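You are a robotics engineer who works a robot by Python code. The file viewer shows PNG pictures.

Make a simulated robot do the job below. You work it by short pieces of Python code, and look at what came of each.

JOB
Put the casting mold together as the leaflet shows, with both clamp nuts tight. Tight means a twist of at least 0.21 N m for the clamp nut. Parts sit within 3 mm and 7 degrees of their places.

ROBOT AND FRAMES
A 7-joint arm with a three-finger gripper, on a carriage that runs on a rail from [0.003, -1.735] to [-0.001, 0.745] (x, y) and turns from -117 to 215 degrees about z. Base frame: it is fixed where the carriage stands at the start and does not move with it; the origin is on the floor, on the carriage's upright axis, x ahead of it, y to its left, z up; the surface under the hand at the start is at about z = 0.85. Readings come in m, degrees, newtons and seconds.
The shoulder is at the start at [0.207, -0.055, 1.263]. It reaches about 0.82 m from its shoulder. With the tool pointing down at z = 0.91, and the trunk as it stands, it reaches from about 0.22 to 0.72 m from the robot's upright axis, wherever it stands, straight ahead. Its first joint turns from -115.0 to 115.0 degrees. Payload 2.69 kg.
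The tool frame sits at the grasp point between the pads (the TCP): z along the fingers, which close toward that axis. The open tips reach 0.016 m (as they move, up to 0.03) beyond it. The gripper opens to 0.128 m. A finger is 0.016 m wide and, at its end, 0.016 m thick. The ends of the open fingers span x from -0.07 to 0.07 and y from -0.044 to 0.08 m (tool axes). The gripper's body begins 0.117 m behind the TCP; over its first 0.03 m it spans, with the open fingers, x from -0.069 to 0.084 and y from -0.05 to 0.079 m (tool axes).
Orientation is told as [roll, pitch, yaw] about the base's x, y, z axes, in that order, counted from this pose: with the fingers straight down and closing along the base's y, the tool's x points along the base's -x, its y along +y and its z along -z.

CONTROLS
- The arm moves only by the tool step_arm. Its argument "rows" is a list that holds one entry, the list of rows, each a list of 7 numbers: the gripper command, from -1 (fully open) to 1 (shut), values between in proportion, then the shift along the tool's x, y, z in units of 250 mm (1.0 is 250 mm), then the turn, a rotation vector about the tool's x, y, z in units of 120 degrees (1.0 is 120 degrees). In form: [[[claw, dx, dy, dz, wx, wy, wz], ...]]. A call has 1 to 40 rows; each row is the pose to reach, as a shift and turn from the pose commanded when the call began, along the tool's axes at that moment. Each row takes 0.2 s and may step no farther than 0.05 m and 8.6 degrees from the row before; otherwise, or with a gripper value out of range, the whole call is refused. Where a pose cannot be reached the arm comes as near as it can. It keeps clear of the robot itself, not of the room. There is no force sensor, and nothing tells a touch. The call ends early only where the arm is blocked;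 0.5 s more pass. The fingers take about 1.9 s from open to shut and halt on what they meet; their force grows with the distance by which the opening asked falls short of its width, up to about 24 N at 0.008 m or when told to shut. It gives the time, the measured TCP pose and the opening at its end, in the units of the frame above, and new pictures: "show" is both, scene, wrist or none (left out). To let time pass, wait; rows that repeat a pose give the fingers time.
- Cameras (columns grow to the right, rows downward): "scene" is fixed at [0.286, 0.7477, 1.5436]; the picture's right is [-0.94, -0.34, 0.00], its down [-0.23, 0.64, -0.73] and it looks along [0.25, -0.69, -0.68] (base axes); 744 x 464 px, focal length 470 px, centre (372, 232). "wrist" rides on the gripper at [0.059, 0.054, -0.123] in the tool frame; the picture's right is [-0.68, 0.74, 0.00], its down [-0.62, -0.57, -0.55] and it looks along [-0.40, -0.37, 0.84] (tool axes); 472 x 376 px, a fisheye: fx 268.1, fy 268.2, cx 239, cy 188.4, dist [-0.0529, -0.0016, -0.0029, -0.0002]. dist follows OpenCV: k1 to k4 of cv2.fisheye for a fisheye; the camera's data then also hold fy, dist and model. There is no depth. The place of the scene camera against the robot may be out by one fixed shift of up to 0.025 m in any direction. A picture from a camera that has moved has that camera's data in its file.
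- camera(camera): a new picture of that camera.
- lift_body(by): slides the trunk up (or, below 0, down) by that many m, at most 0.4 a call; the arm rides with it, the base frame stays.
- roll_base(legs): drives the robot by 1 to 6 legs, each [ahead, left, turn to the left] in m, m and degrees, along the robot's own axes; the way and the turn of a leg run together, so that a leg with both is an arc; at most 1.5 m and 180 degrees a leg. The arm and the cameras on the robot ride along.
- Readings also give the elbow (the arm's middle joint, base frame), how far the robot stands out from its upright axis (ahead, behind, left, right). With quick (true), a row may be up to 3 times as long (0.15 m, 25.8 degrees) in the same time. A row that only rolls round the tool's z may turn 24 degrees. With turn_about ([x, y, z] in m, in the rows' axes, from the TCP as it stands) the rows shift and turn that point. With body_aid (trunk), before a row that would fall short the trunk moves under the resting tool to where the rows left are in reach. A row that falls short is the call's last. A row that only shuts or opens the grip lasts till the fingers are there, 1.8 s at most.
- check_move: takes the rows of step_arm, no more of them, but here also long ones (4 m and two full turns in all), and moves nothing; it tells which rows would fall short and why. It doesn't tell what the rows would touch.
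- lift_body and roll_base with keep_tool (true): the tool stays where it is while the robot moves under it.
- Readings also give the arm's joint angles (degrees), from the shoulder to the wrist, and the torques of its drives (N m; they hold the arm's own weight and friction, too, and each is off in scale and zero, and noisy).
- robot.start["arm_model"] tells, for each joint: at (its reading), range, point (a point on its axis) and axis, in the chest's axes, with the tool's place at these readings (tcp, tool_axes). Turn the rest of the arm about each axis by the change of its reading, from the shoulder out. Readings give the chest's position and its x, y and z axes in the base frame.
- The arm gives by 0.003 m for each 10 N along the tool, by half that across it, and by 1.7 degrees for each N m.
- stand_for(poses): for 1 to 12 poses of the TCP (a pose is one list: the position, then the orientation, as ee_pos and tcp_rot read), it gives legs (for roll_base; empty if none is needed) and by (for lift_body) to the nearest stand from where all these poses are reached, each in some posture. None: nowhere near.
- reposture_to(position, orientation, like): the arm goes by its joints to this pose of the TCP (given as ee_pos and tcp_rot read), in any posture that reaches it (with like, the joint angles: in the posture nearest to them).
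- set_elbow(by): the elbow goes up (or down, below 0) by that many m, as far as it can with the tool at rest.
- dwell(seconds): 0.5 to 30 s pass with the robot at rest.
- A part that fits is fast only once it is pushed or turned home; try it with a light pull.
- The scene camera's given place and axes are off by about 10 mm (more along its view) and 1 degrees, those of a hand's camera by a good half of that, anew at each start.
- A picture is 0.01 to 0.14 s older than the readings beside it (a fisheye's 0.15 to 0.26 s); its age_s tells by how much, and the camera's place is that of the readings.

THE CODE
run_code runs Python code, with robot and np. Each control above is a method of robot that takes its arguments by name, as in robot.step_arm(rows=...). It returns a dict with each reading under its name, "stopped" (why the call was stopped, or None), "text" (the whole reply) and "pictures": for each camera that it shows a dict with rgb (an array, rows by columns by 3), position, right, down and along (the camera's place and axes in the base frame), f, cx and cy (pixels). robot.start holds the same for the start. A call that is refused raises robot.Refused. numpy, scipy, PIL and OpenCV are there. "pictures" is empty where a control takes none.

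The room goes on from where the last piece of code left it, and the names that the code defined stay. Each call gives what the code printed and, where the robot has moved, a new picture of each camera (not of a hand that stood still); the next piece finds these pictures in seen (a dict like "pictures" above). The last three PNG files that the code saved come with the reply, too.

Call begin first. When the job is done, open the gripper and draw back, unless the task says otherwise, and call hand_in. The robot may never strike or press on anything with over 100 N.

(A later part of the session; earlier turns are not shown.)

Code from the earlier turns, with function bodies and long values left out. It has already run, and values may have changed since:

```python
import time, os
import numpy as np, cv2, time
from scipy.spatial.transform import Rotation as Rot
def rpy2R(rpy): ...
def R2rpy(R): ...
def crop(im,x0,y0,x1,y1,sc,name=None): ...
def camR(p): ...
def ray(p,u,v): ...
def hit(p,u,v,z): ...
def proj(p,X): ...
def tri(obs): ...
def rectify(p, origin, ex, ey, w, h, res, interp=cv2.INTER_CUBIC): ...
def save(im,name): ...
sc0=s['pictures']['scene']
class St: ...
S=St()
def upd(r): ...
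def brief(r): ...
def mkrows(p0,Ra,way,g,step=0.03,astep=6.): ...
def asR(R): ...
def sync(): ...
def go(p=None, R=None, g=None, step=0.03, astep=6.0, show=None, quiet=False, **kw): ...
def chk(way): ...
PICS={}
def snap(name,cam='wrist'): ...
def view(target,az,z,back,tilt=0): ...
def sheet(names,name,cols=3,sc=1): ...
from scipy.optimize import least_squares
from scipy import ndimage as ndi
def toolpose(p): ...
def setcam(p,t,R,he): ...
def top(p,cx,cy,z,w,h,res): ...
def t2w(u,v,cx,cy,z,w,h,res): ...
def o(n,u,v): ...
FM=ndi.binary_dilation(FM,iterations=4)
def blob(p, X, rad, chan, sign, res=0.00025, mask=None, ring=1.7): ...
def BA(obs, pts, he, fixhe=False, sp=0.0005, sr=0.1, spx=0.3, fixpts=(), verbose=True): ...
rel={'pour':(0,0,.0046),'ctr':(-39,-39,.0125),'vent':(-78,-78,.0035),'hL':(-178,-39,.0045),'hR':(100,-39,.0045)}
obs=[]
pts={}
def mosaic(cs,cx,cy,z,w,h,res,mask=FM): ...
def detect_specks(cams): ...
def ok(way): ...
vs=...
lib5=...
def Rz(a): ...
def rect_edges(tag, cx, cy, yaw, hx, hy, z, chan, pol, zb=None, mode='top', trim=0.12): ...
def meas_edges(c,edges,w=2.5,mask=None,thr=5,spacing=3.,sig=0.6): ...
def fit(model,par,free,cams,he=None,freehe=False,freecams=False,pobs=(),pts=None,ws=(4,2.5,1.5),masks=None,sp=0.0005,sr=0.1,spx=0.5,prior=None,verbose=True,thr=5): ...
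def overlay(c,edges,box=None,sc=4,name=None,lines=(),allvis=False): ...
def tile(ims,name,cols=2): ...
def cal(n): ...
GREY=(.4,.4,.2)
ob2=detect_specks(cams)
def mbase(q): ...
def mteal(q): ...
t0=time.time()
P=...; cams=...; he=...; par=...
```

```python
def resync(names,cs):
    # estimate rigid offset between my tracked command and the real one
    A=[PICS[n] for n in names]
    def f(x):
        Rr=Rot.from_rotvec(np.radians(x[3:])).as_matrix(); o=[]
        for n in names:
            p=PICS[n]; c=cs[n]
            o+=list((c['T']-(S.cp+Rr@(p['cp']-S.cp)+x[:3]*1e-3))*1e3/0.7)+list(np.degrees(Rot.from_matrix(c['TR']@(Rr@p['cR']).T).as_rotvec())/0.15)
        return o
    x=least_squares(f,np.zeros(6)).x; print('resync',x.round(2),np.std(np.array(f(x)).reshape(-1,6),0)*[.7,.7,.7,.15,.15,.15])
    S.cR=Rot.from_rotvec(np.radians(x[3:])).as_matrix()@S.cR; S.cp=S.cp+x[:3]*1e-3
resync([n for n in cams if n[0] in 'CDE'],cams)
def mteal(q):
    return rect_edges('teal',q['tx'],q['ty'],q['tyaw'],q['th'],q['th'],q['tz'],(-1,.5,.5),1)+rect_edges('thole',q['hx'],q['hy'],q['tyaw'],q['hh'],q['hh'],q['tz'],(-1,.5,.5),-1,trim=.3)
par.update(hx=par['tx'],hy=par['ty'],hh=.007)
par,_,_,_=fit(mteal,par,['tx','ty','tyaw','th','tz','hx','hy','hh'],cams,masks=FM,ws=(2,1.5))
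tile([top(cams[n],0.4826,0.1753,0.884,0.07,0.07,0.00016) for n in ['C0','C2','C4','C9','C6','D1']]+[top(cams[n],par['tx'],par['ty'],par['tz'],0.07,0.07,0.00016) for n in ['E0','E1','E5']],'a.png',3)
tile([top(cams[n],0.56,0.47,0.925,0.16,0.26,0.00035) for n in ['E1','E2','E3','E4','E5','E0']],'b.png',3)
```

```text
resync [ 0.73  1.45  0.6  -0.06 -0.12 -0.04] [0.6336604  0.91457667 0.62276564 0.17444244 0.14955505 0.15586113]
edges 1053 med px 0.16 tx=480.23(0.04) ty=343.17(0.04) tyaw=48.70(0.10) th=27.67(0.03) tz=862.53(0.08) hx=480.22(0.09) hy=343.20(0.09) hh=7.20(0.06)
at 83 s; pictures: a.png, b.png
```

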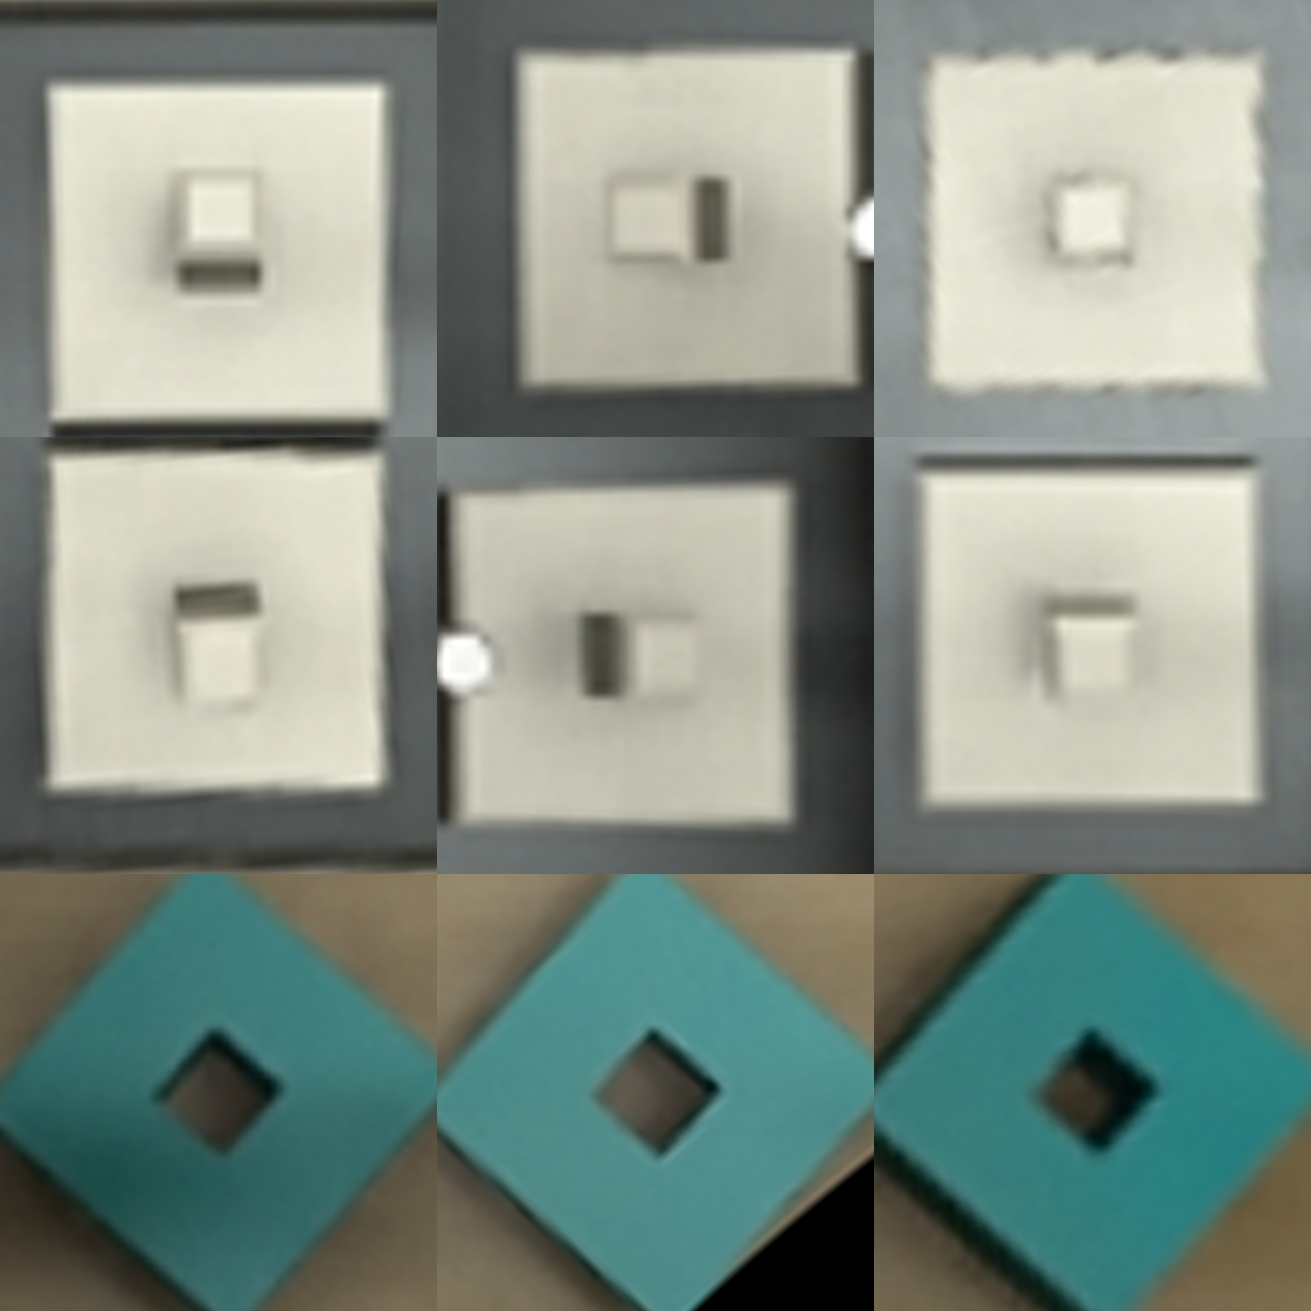

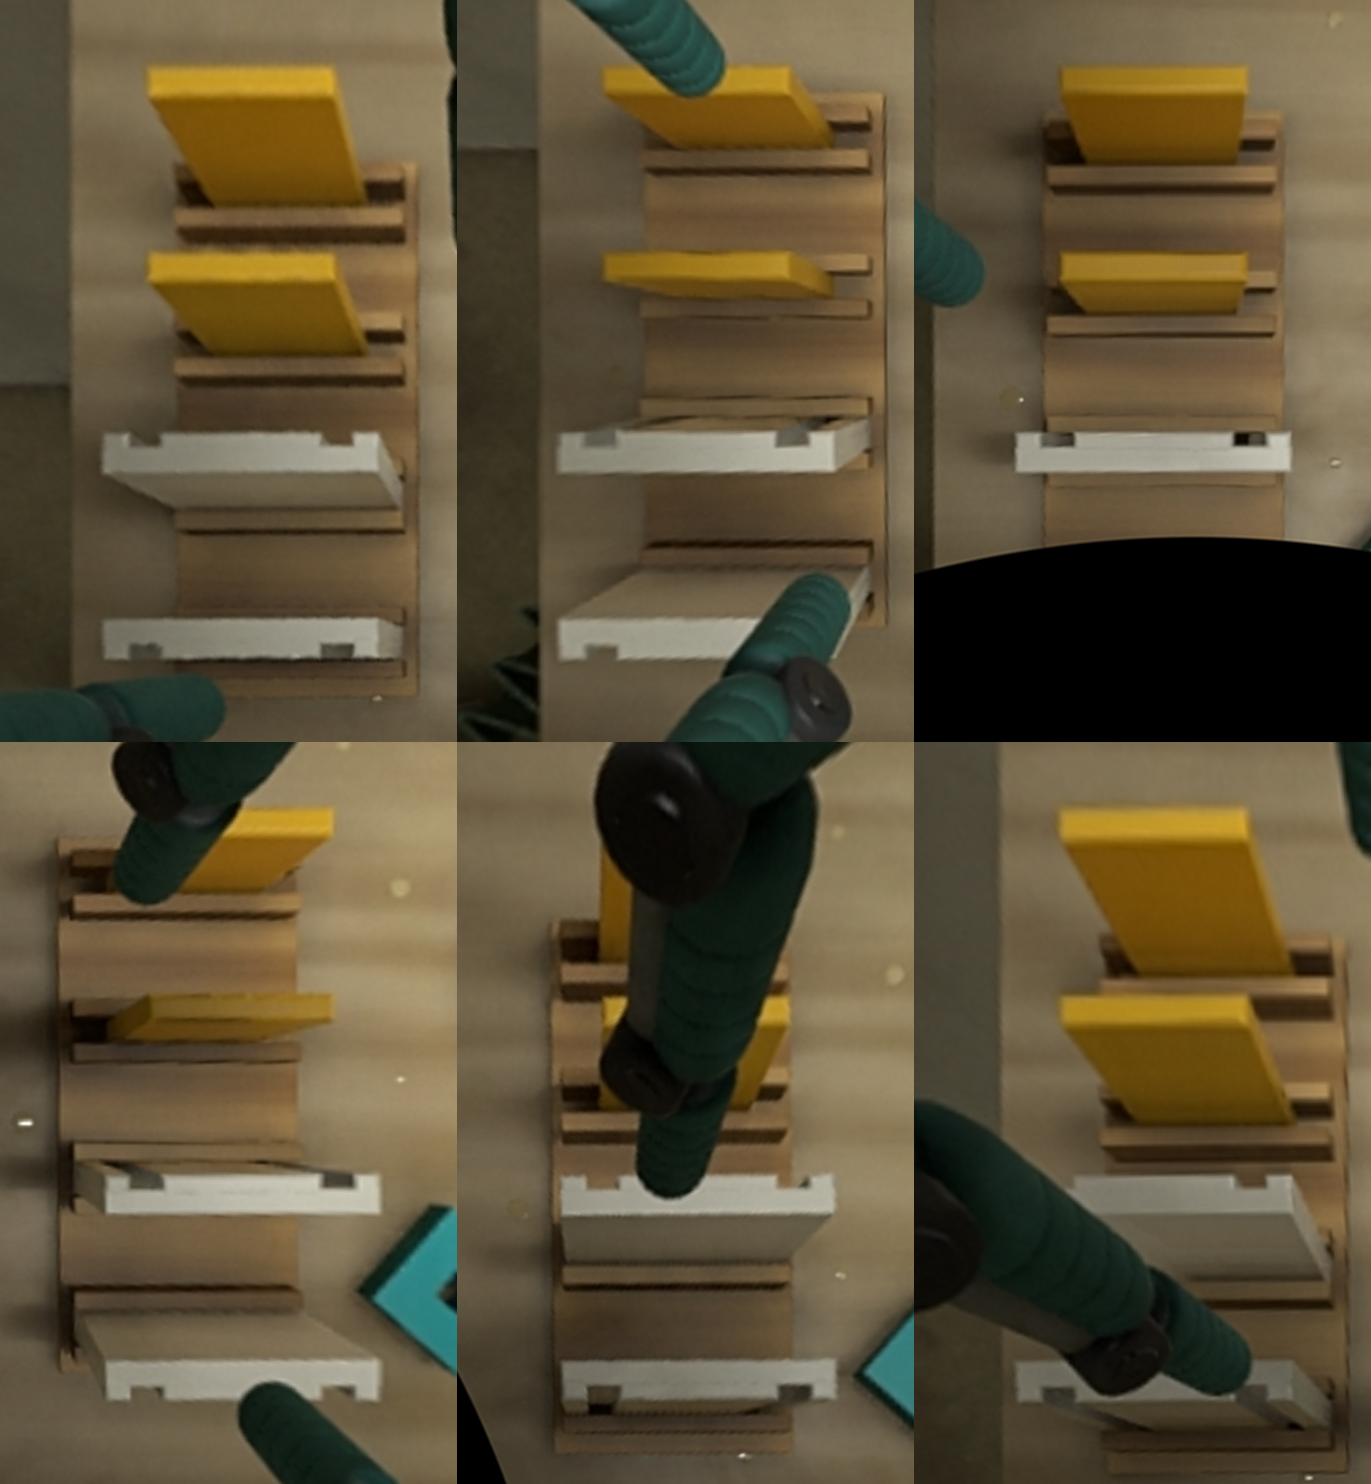

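```python
def grip(g,n=1,quiet=False):
    S.g=g
    r=robot.step_arm(rows=[[[float(g),0,0,0,0,0,0]]*n]); upd(r)
    if r['stopped']: print('STOPPED',r['text'])
    if not quiet: print('g',g,'gap',S.gap,'p',S.p,'t',r['t'])
    return r
go([0.62,0.38,1.03],10)
GS=[-1,-0.6,-0.2,0.0,0.2,0.4,0.6,0.8,1.0]
for g in GS:
    grip(g,2); snap('G%.1f'%g); snap('GS%.1f'%g,'scene')
sheet(['G%.1f'%g for g in GS],'a.png')
tile([crop(PICS['GS%.1f'%g]['rgb'],160,160,320,350,3) for g in [-1,-0.2,0.2,0.6,0.8,1.0]],'b.png',3)
```

```text
t85.6 p [0.6199, 0.3806, 1.0301] rot [0.0, 0.2, 10.2] gap 0.1281 err [-0.1  0.6  0.1] [-0.   0.2  0.2] q [22.8, -52.9, 58.2, 62.9, -19.1, 69.4, 0.7]
g -1 gap 0.1281 p [0.62   0.3805 1.0299] t 86.0
g -0.6 gap 0.102 p [0.6201 0.3807 1.0298] t 87.0
g -0.2 gap 0.0767 p [0.6201 0.3807 1.0304] t 88.0
g 0.0 gap 0.064 p [0.6201 0.3807 1.0303] t 88.8
g 0.2 gap 0.0509 p [0.6201 0.3807 1.0304] t 89.6
g 0.4 gap 0.0381 p [0.6201 0.3807 1.0303] t 90.6
g 0.6 gap 0.0262 p [0.6201 0.3807 1.0303] t 91.6
g 0.8 gap 0.0128 p [0.6201 0.3808 1.0303] t 92.4
g 1.0 gap 0.0023 p [0.6201 0.3808 1.0304] t 93.2
at 93 s; pictures: scene, wrist, a.png, b.png
```

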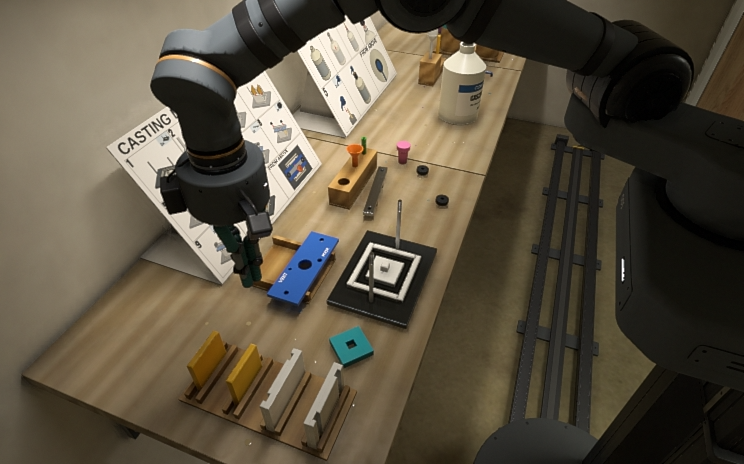

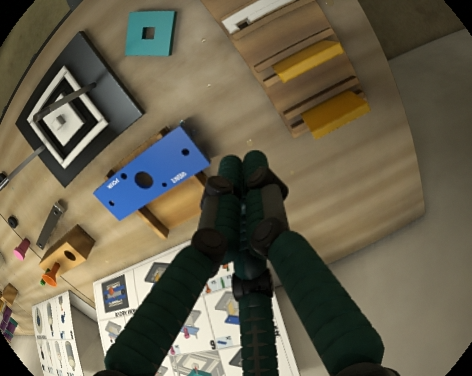

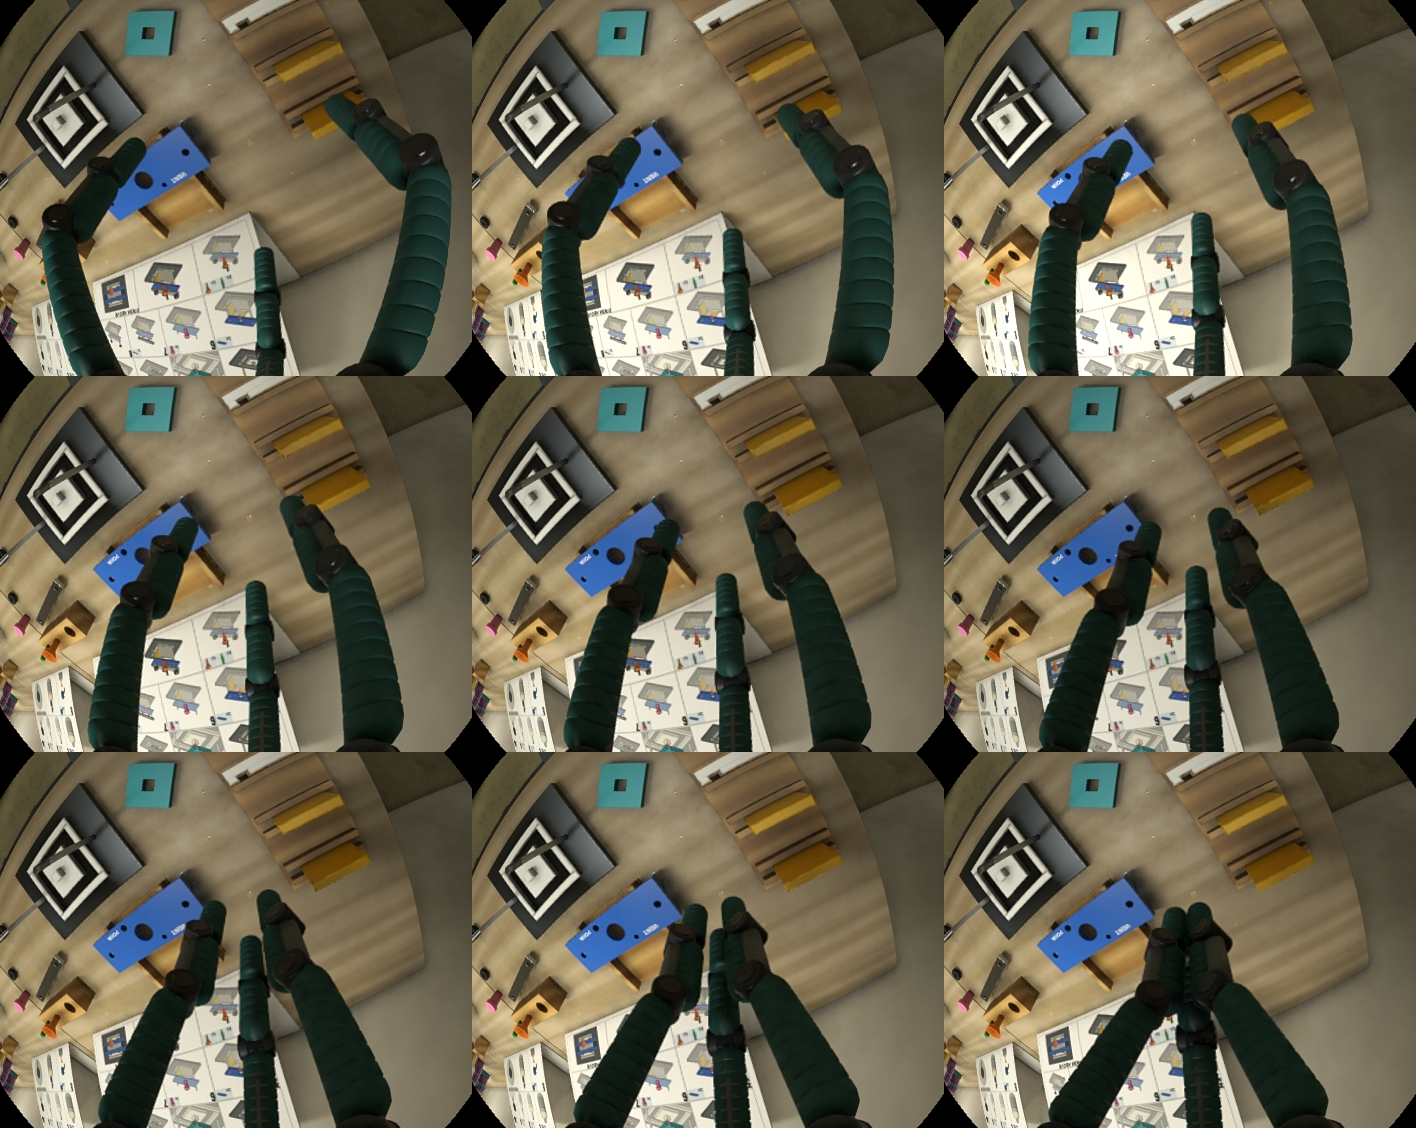

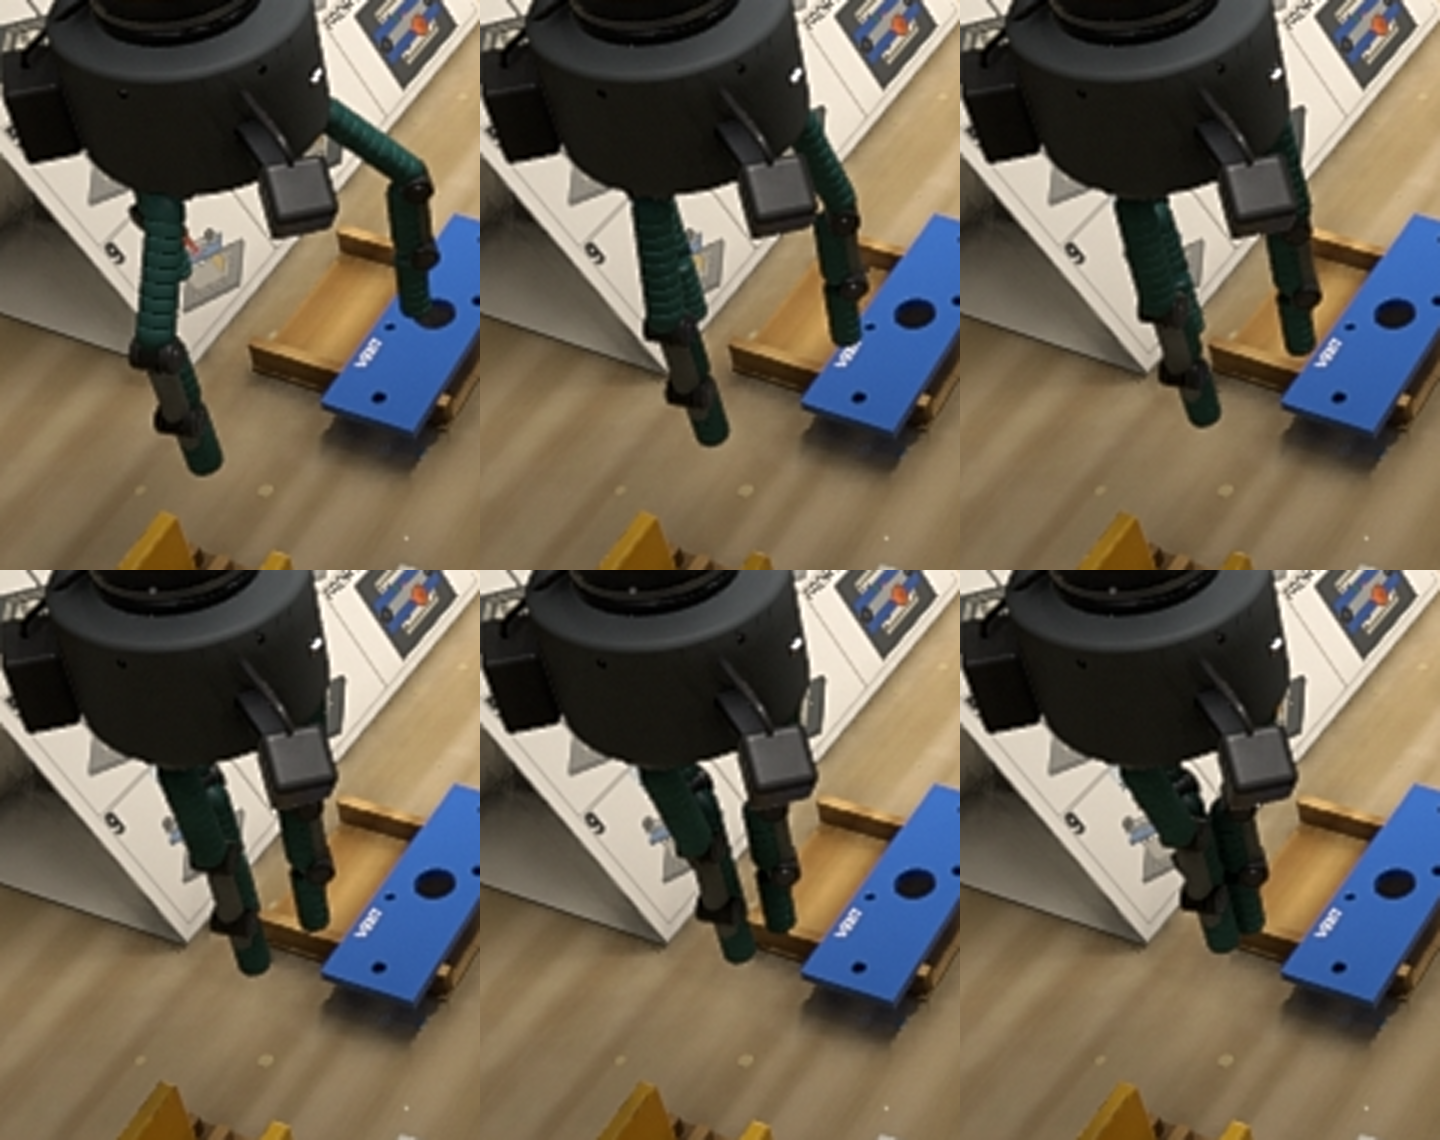

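```python
def toolcam(p):
    return setcam(p,np.zeros(3),np.eye(3),he)
def tipz(gap,r0=0.030,L=0.070):
    r=gap/2+0.008; return 0.030-(L-np.sqrt(L*L-(r-r0)**2))
def fing_lines(gap,z=None):
    r=gap/2+0.008; z=tipz(gap) if z is None else z; L=[]
    a=np.linspace(0,2*np.pi,30)
    for az in (90,210,330):
        c=np.array([r*np.cos(np.radians(az)),r*np.sin(np.radians(az)),0])
        for zz in (z,z-0.02):
            L.append(c+np.stack([.008*np.cos(a),.008*np.sin(a),zz+0*a],1))
    return L
ims=[]
for g in [-1,-0.6,-0.2,0.2,0.6,1.0]:
    p=PICS['G%.1f'%g]; c=toolcam(p); c['rgb']=(255*(c['rgb']/255.)**0.6).astype(np.uint8)
    box=[100,85,370,285] if g<-0.5 else [150,100,330,240]
    ims.append(overlay(c,[],box,3 if g<-.5 else 4,lines=fing_lines(p['gap'])))
tile(ims,'a.png',2)
```

```text
at 93 s; pictures: a.png
```

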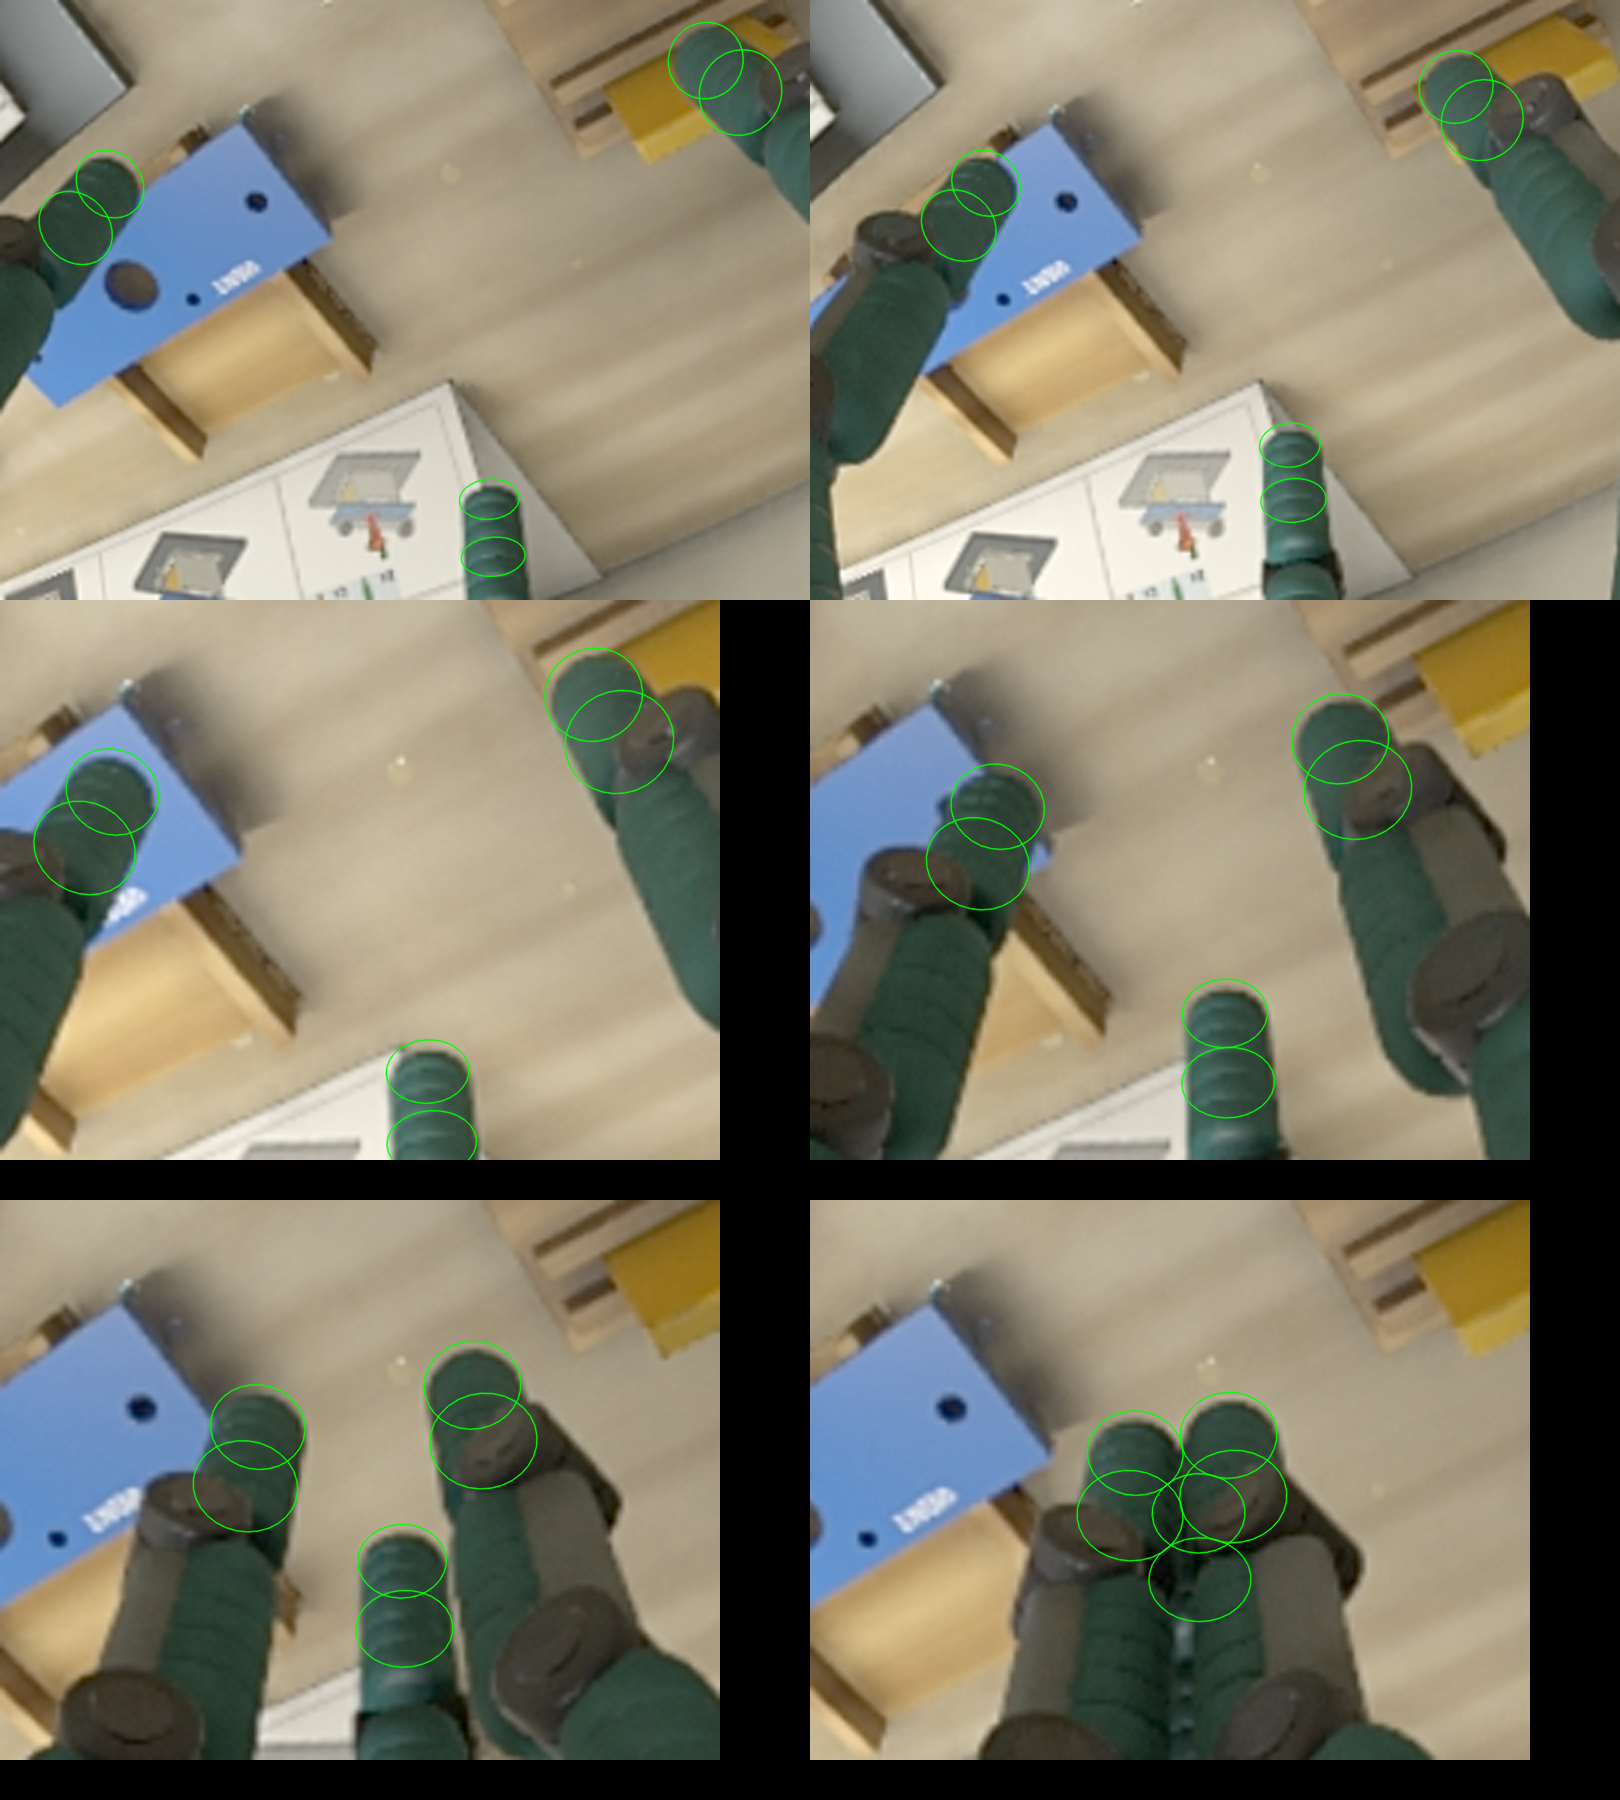

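```python
def G(gap): return 1-gap/0.064
def pose_for(obj_xy,yaw,off_tool,z):
    R=rpy2R([0,0,yaw]); o=R@np.array([off_tool[0],off_tool[1],0])
    return np.array([obj_xy[0]-o[0],obj_xy[1]-o[1],z]),R
def fmask(gap,dil=3):
    # rough mask of the fingers from the model
    c=toolcam(PICS['G1.0']); m=np.zeros((376,472),np.uint8); r=gap/2+0.008; z=tipz(gap); a=np.linspace(0,2*np.pi,16)
    for az in (90,210,330):
        e=np.array([np.cos(np.radians(az)),np.sin(np.radians(az)),0]); k=np.array([0,0,1.])
        segs=[(e*r+k*z,e*r+k*(z-.035),.008),(e*(r+.001)+k*(z-.030),e*(r+.001)+k*(z-.080),.0085),(e*(r+.009)+k*(z-.030),e*(r+.009)+k*(z-.080),.011),(e*(r+.007)+k*(z-.075),e*.037+k*(-.115),.011)]
        for A,B,rad in segs:
            for f in np.linspace(0,1,14):
                X=A+(B-A)*f; X2=A+(B-A)*min(1,f+.08)
                pts_=np.vstack([Y+np.stack([rad*np.cos(a),rad*np.sin(a),0*a],1) for Y in (X,X2)])
                uv=proj(c,pts_); cv2.fillConvexPoly(m,cv2.convexHull(np.clip(uv,-500,1000).astype(np.int32)),1)
    return ndi.binary_dilation(m>0,iterations=dil)
grip(G(0.080))
pT,RT=pose_for((par['tx'],par['ty']),par['tyaw'],(0,0.0037),0.93)
go([0.50,0.37,1.04],RT)
go(pT+[0,0,0.08],RT); go(pT,RT)
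snap('T1'); c=cal('T1'); mk=fmask(S.gap)
q,_,_,_=fit(mteal,par,['tx','ty','tyaw','hx','hy'],{'T1':c},masks=mk)
print('teal in tool',(c['TR'].T@(np.array([q['tx'],q['ty'],q['tz']])-c['T'])*1e3).round(1))
overlay(c,mteal(q),[100,40,380,290],4,'a.png')
save((c['rgb']*(1-0.5*mk)[...,None]).astype(np.uint8),'b.png')
```

```text
g -0.25 gap 0.0795 p [0.6201 0.3808 1.0304] t 94.6
t97.0 p [0.4997, 0.3688, 1.0397] rot [0.0, -0.2, 48.6] gap 0.0795 err [-0.3 -1.2 -0.3] [ 0.2 -0.1 -0.1] q [43.0, -83.3, 46.5, 87.8, -14.1, 53.2, -22.5]
t98.4 p [0.4823, 0.338, 1.0109] rot [0.1, -0.2, 48.6] gap 0.0795 err [-0.7 -2.7  0.9] [ 0.2 -0.1 -0.1] q [49.1, -87.7, 48.0, 93.8, -11.6, 44.3, -21.6]
t99.5 p [0.4841, 0.3394, 0.9304] rot [0.1, -0.1, 48.6] gap 0.0795 err [ 1.1 -1.3  0.4] [ 0.1  0.  -0.1] q [48.4, -87.1, 60.3, 91.1, -8.6, 33.3, -18.5]
edges 57 med px 0.31 tx=481.19(0.11) ty=343.88(0.11) tyaw=48.46(0.30) hx=481.32(0.19) hy=343.78(0.19)
teal in tool [-0.9  4.7 67.6]
at 100 s; pictures: scene, wrist, a.png, b.png
```

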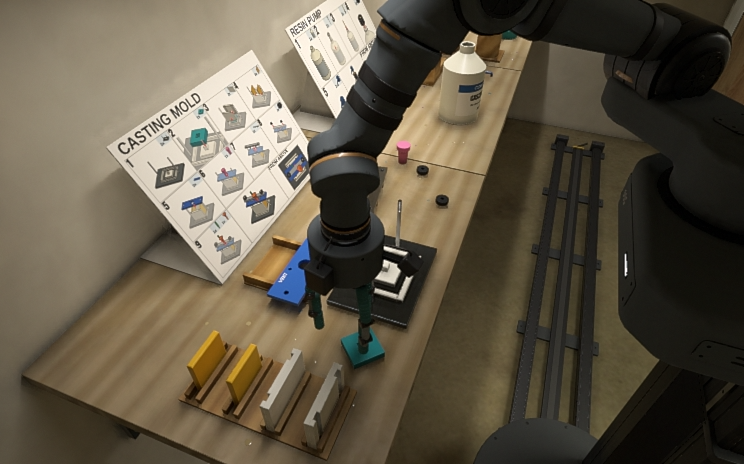

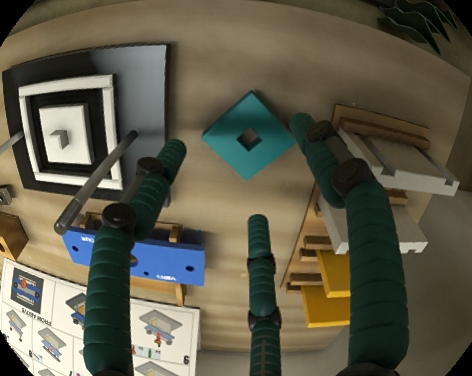

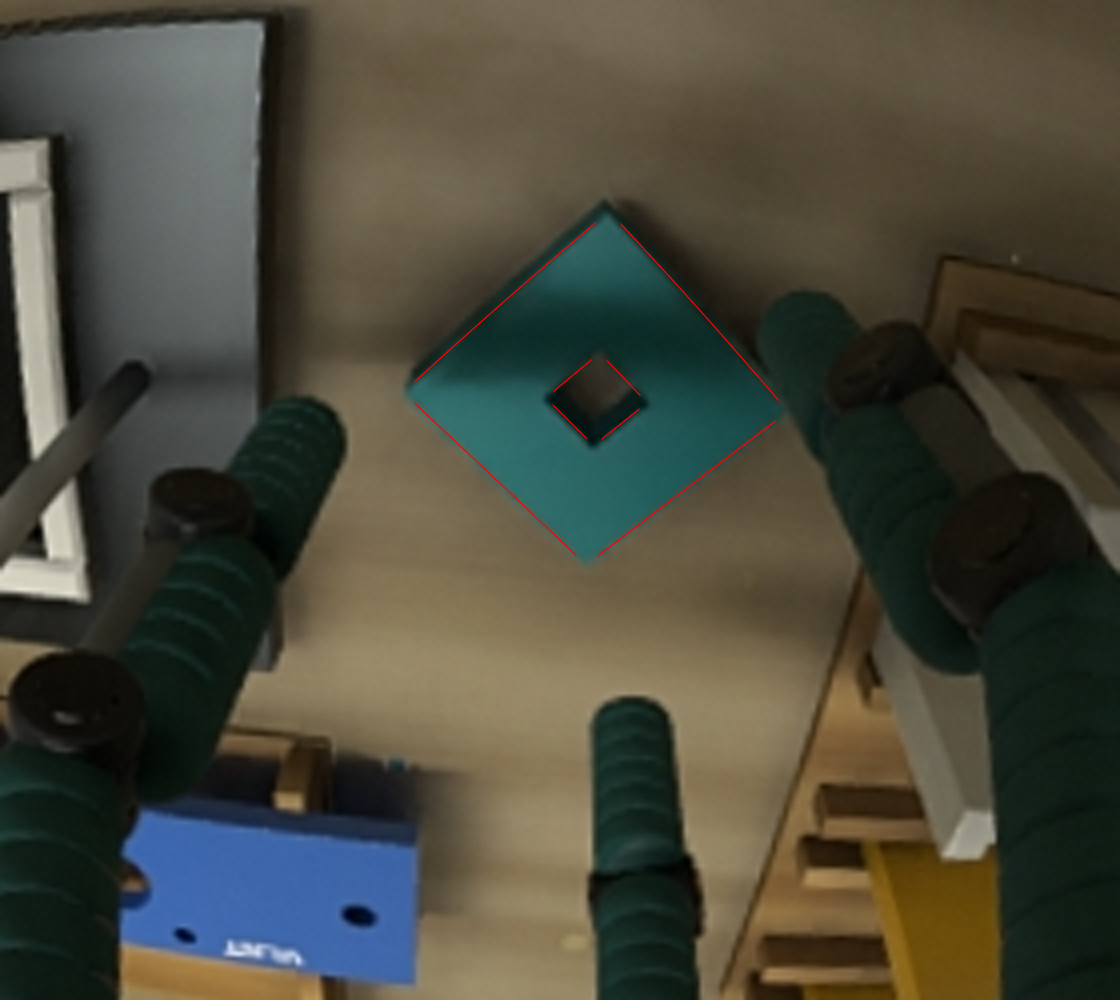

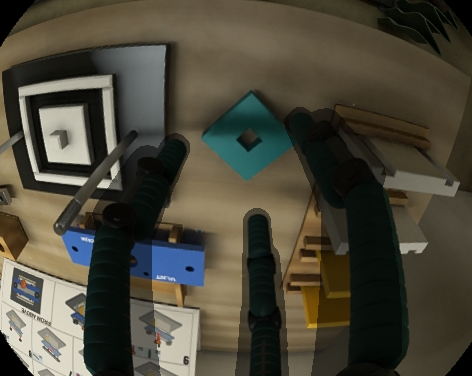

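```python
p1=S.cp+S.cR@np.array([-0.0007,0.0008,0]); p1[2]=0.89
go(p1,step=0.015); p1[2]=0.8815; go(p1,step=0.005)
snap('T2'); c=cal('T2'); mk=fmask(S.gap)
q,_,_,_=fit(mteal,par,['tx','ty','tyaw','hx','hy'],{'T2':c},masks=mk)
print('teal in tool',(c['TR'].T@(np.array([q['tx'],q['ty'],q['tz']])-c['T'])*1e3).round(1))
overlay(c,mteal(q),[100,40,380,290],4,'a.png')
print(S.tau)
```

```text
t101.0 p [0.4839, 0.3418, 0.8899] rot [0.0, -0.1, 48.6] gap 0.0795 err [ 1.   0.  -0.1] [ 0.1 -0.1 -0.1] q [47.5, -86.5, 66.7, 88.7, -7.4, 28.5, -17.0]
t101.8 p [0.4826, 0.3411, 0.8822] rot [0.0, -0.2, 48.6] gap 0.0795 err [-0.3 -0.7  0.7] [ 0.2 -0.1 -0.1] q [48.3, -87.3, 68.0, 87.2, -7.4, 28.6, -17.0]
Traceback (most recent call last):
  File "code23", line 5, in <module>
    q,_,_,_=fit(mteal,par,['tx','ty','tyaw','hx','hy'],{'T2':c},masks=mk)
            ~~~^^^^^^^^^^^^^^^^^^^^^^^^^^^^^^^^^^^^^^^^^^^^^^^^^^^^^^^^^^
ValueError: need at least one array to concatenate
at 102 s; pictures: scene, wrist
```

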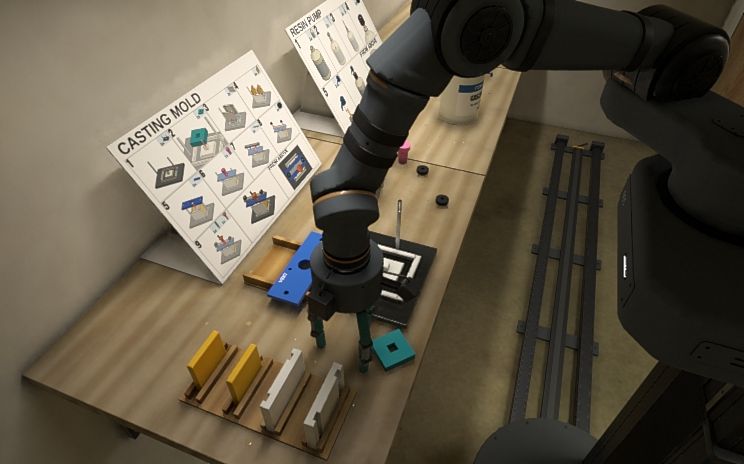

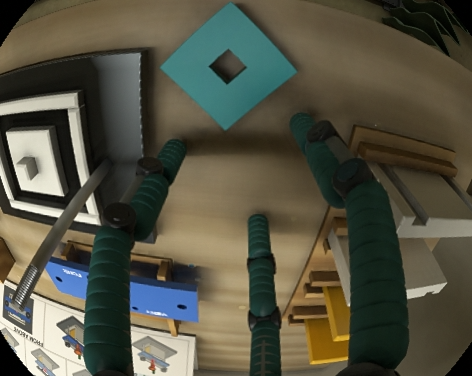

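```python
print(os.listdir('.'))
pS=snap('S1','scene'); pW=snap('T3')
print(S.r['text'])
c=cal('T3')
print('T2',hit(cal('T2'),228,66,0.8625),'T3 diff',np.abs(PICS['T2']['rgb'].astype(int)-PICS['T3']['rgb']).mean())
tile([crop(sc0['rgb'],300,270,450,400,5),crop(pS['rgb'],300,270,450,400,5),crop(PICS['T1']['rgb'],100,0,400,260,2.5),crop(pW['rgb'],100,0,400,260,2.5)],'a.png')
```

```text
['L4.png', 'now.json', '.link', 'lib3.py', 'L5.png', 'L3.png', '.new', 'a.png', 'C4.png', 'lib4.py', '.mark', '.shown', 'pics.pkl', 'lib.py', 'lib2.py', 'printed.txt', 'lib5.py', 'pics', 'C3.png', 'C9.png', 'L2.png', 'b.png']
t: 101.8
ee_pos: [0.4826, 0.3411, 0.8822]
tcp_rot: [0.0, -0.2, 48.6]
finger_gap: 0.0795
joint angles: [48.3, -87.3, 68.0, 87.2, -7.4, 28.6, -17.0]
joint torques: [0.32, -1.13, -15.99, -3.23, 0.18, -0.04, -0.13]
elbow: [0.3812, 0.2602, 1.3585]
joints allow a turn about the tool's z of: [190.0, -150.0]
trunk travel left (down, up): [-0.903, 0.087]
robot x, y, heading: [-0.0016, 0.2032, 0.0]
stands out: [0.553, 0.219, 0.753, 2.148]
chest position: [0.0002, 0.203, 1.2828]
chest axes: [[1.0, -0.0016, 0.0001], [0.0016, 1.0, 0.0001], [-0.0001, -0.0001, 1.0]]
T2 [0.41639591 0.32529706 0.8625    ] T3 diff 4.29544003185479
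at 102 s; pictures: a.png
```

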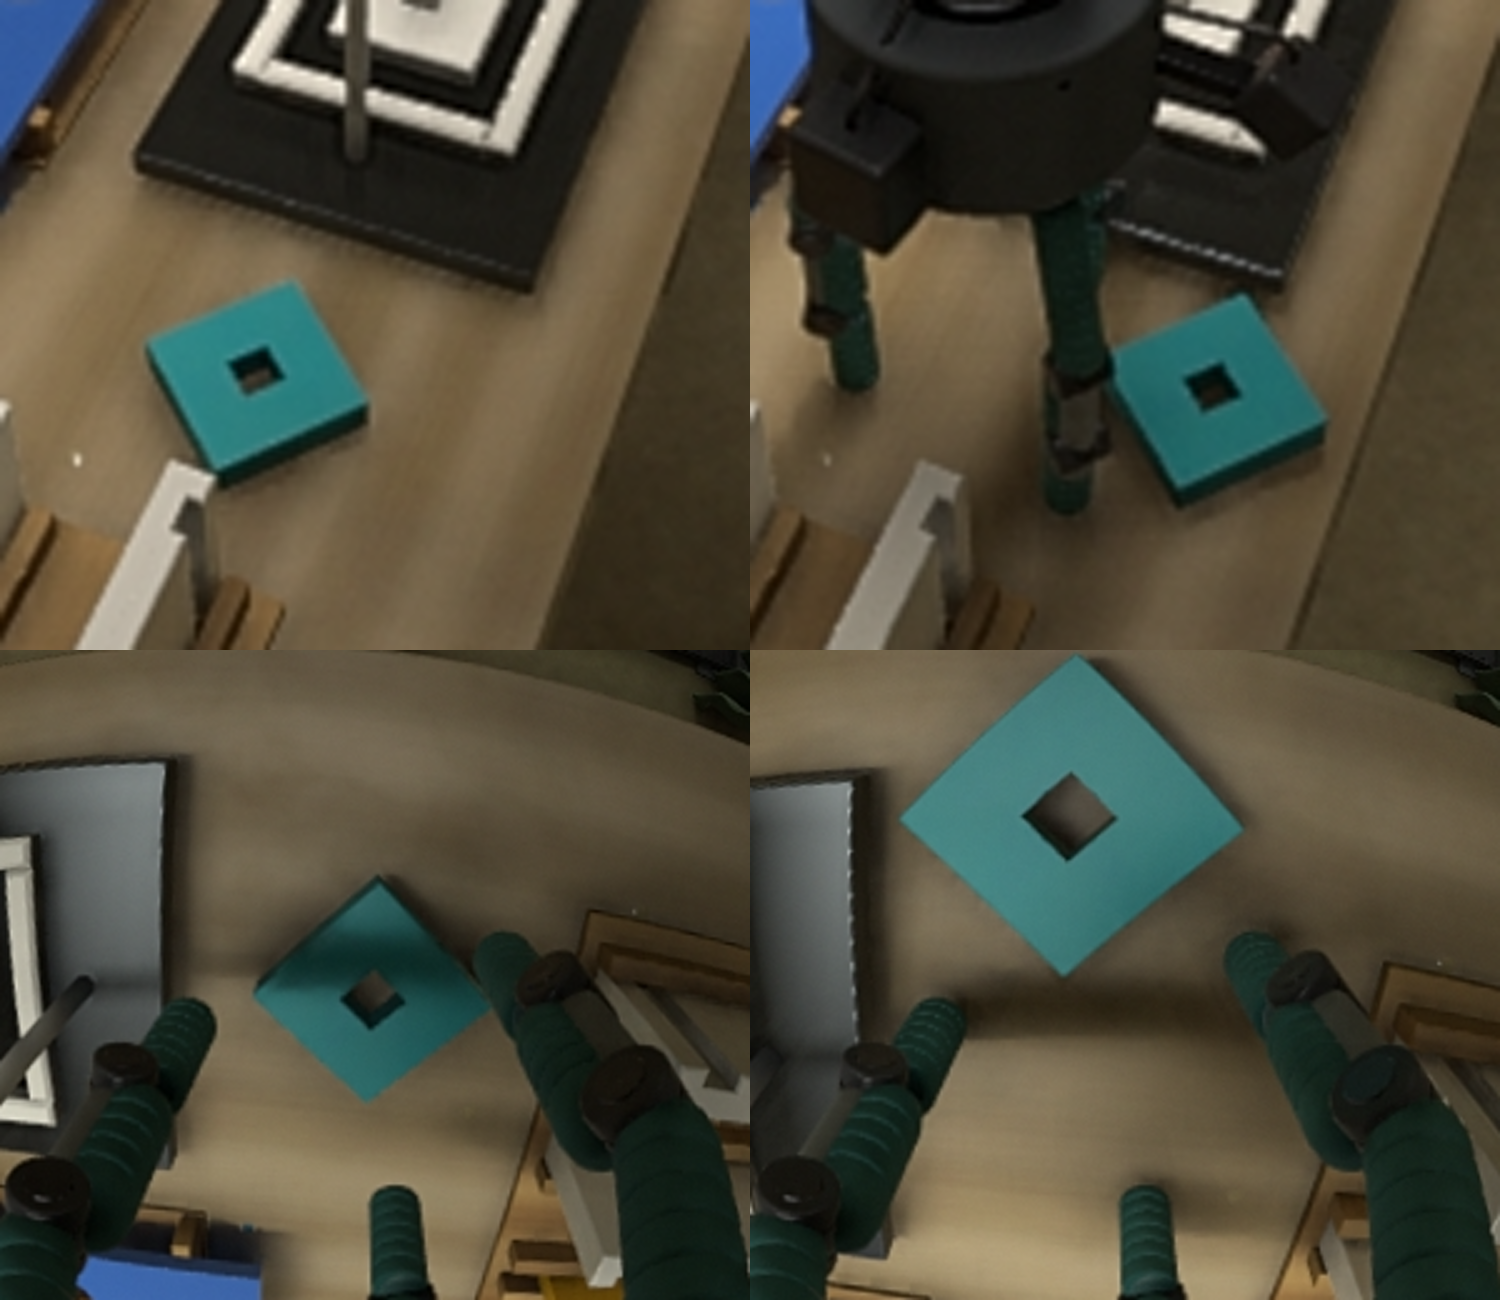

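```python
par.update(tx=.4164,ty=.3253,hx=.4164,hy=.3253)
q,_,_,_=fit(mteal,par,['tx','ty','tyaw','hx','hy'],{'T3':cal('T3')},masks=fmask(S.gap),ws=(6,3,1.5)); par.update(q)
p1=S.cp.copy(); p1[2]=0.96; go(p1)
pT,RT=pose_for((par['tx'],par['ty']),par['tyaw']+90,(0,0.0037),0.96)
if ok([(pT,RT),(pT-[0,0,0.08],RT)]):
    go(pT); go(pT,RT); pT[2]=0.92; go(pT)
    robot.dwell(seconds=1.0)
    snap('T4'); c=cal('T4'); mk=fmask(S.gap)
    q,_,_,_=fit(mteal,par,['tx','ty','tyaw','hx','hy'],{'T4':c},masks=mk)
    print('teal in tool',(c['TR'].T@(np.array([q['tx'],q['ty'],q['tz']])-c['T'])*1e3).round(1))
    overlay(c,mteal(q),[100,40,380,290],4,'a.png')
```

```text
edges 76 med px 0.32 tx=416.53(0.06) ty=324.90(0.06) tyaw=48.24(0.18) hx=416.51(0.13) hy=324.92(0.13)
t102.9 p [0.4827, 0.3408, 0.9603] rot [0.2, 0.0, 48.7] gap 0.0795 err [-0.2 -1.   0.3] [0.1 0.2 0. ] q [48.3, -87.1, 55.2, 92.8, -9.3, 37.1, -19.7]
t104.1 p [0.4222, 0.328, 0.9603] rot [0.2, 0.0, 48.7] gap 0.0795 err [3.2 0.3 0.3] [0.1 0.2 0. ] q [55.5, -98.7, 50.7, 105.0, -7.0, 28.1, -12.9]
t107.5 p [0.419, 0.3275, 0.9599] rot [0.2, -0.2, 138.5] gap 0.0795 err [ 0.  -0.2 -0.1] [-0.   0.3  0.3] q [53.6, -97.0, 53.5, 105.8, -5.6, 24.3, -101.9]
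t108.4 p [0.4168, 0.326, 0.9192] rot [0.3, -0.2, 138.4] gap 0.0795 err [-2.2 -1.7 -0.8] [-0.1  0.3  0.2] q [53.4, -96.9, 60.3, 103.8, -4.1, 18.7, -100.2]
edges 72 med px 0.15 tx=415.43(0.08) ty=324.65(0.08) tyaw=48.36(0.24) hx=415.44(0.16) hy=325.02(0.16)
teal in tool [ 0.2  2.1 56.9]
at 109 s; pictures: scene, wrist, a.png
```

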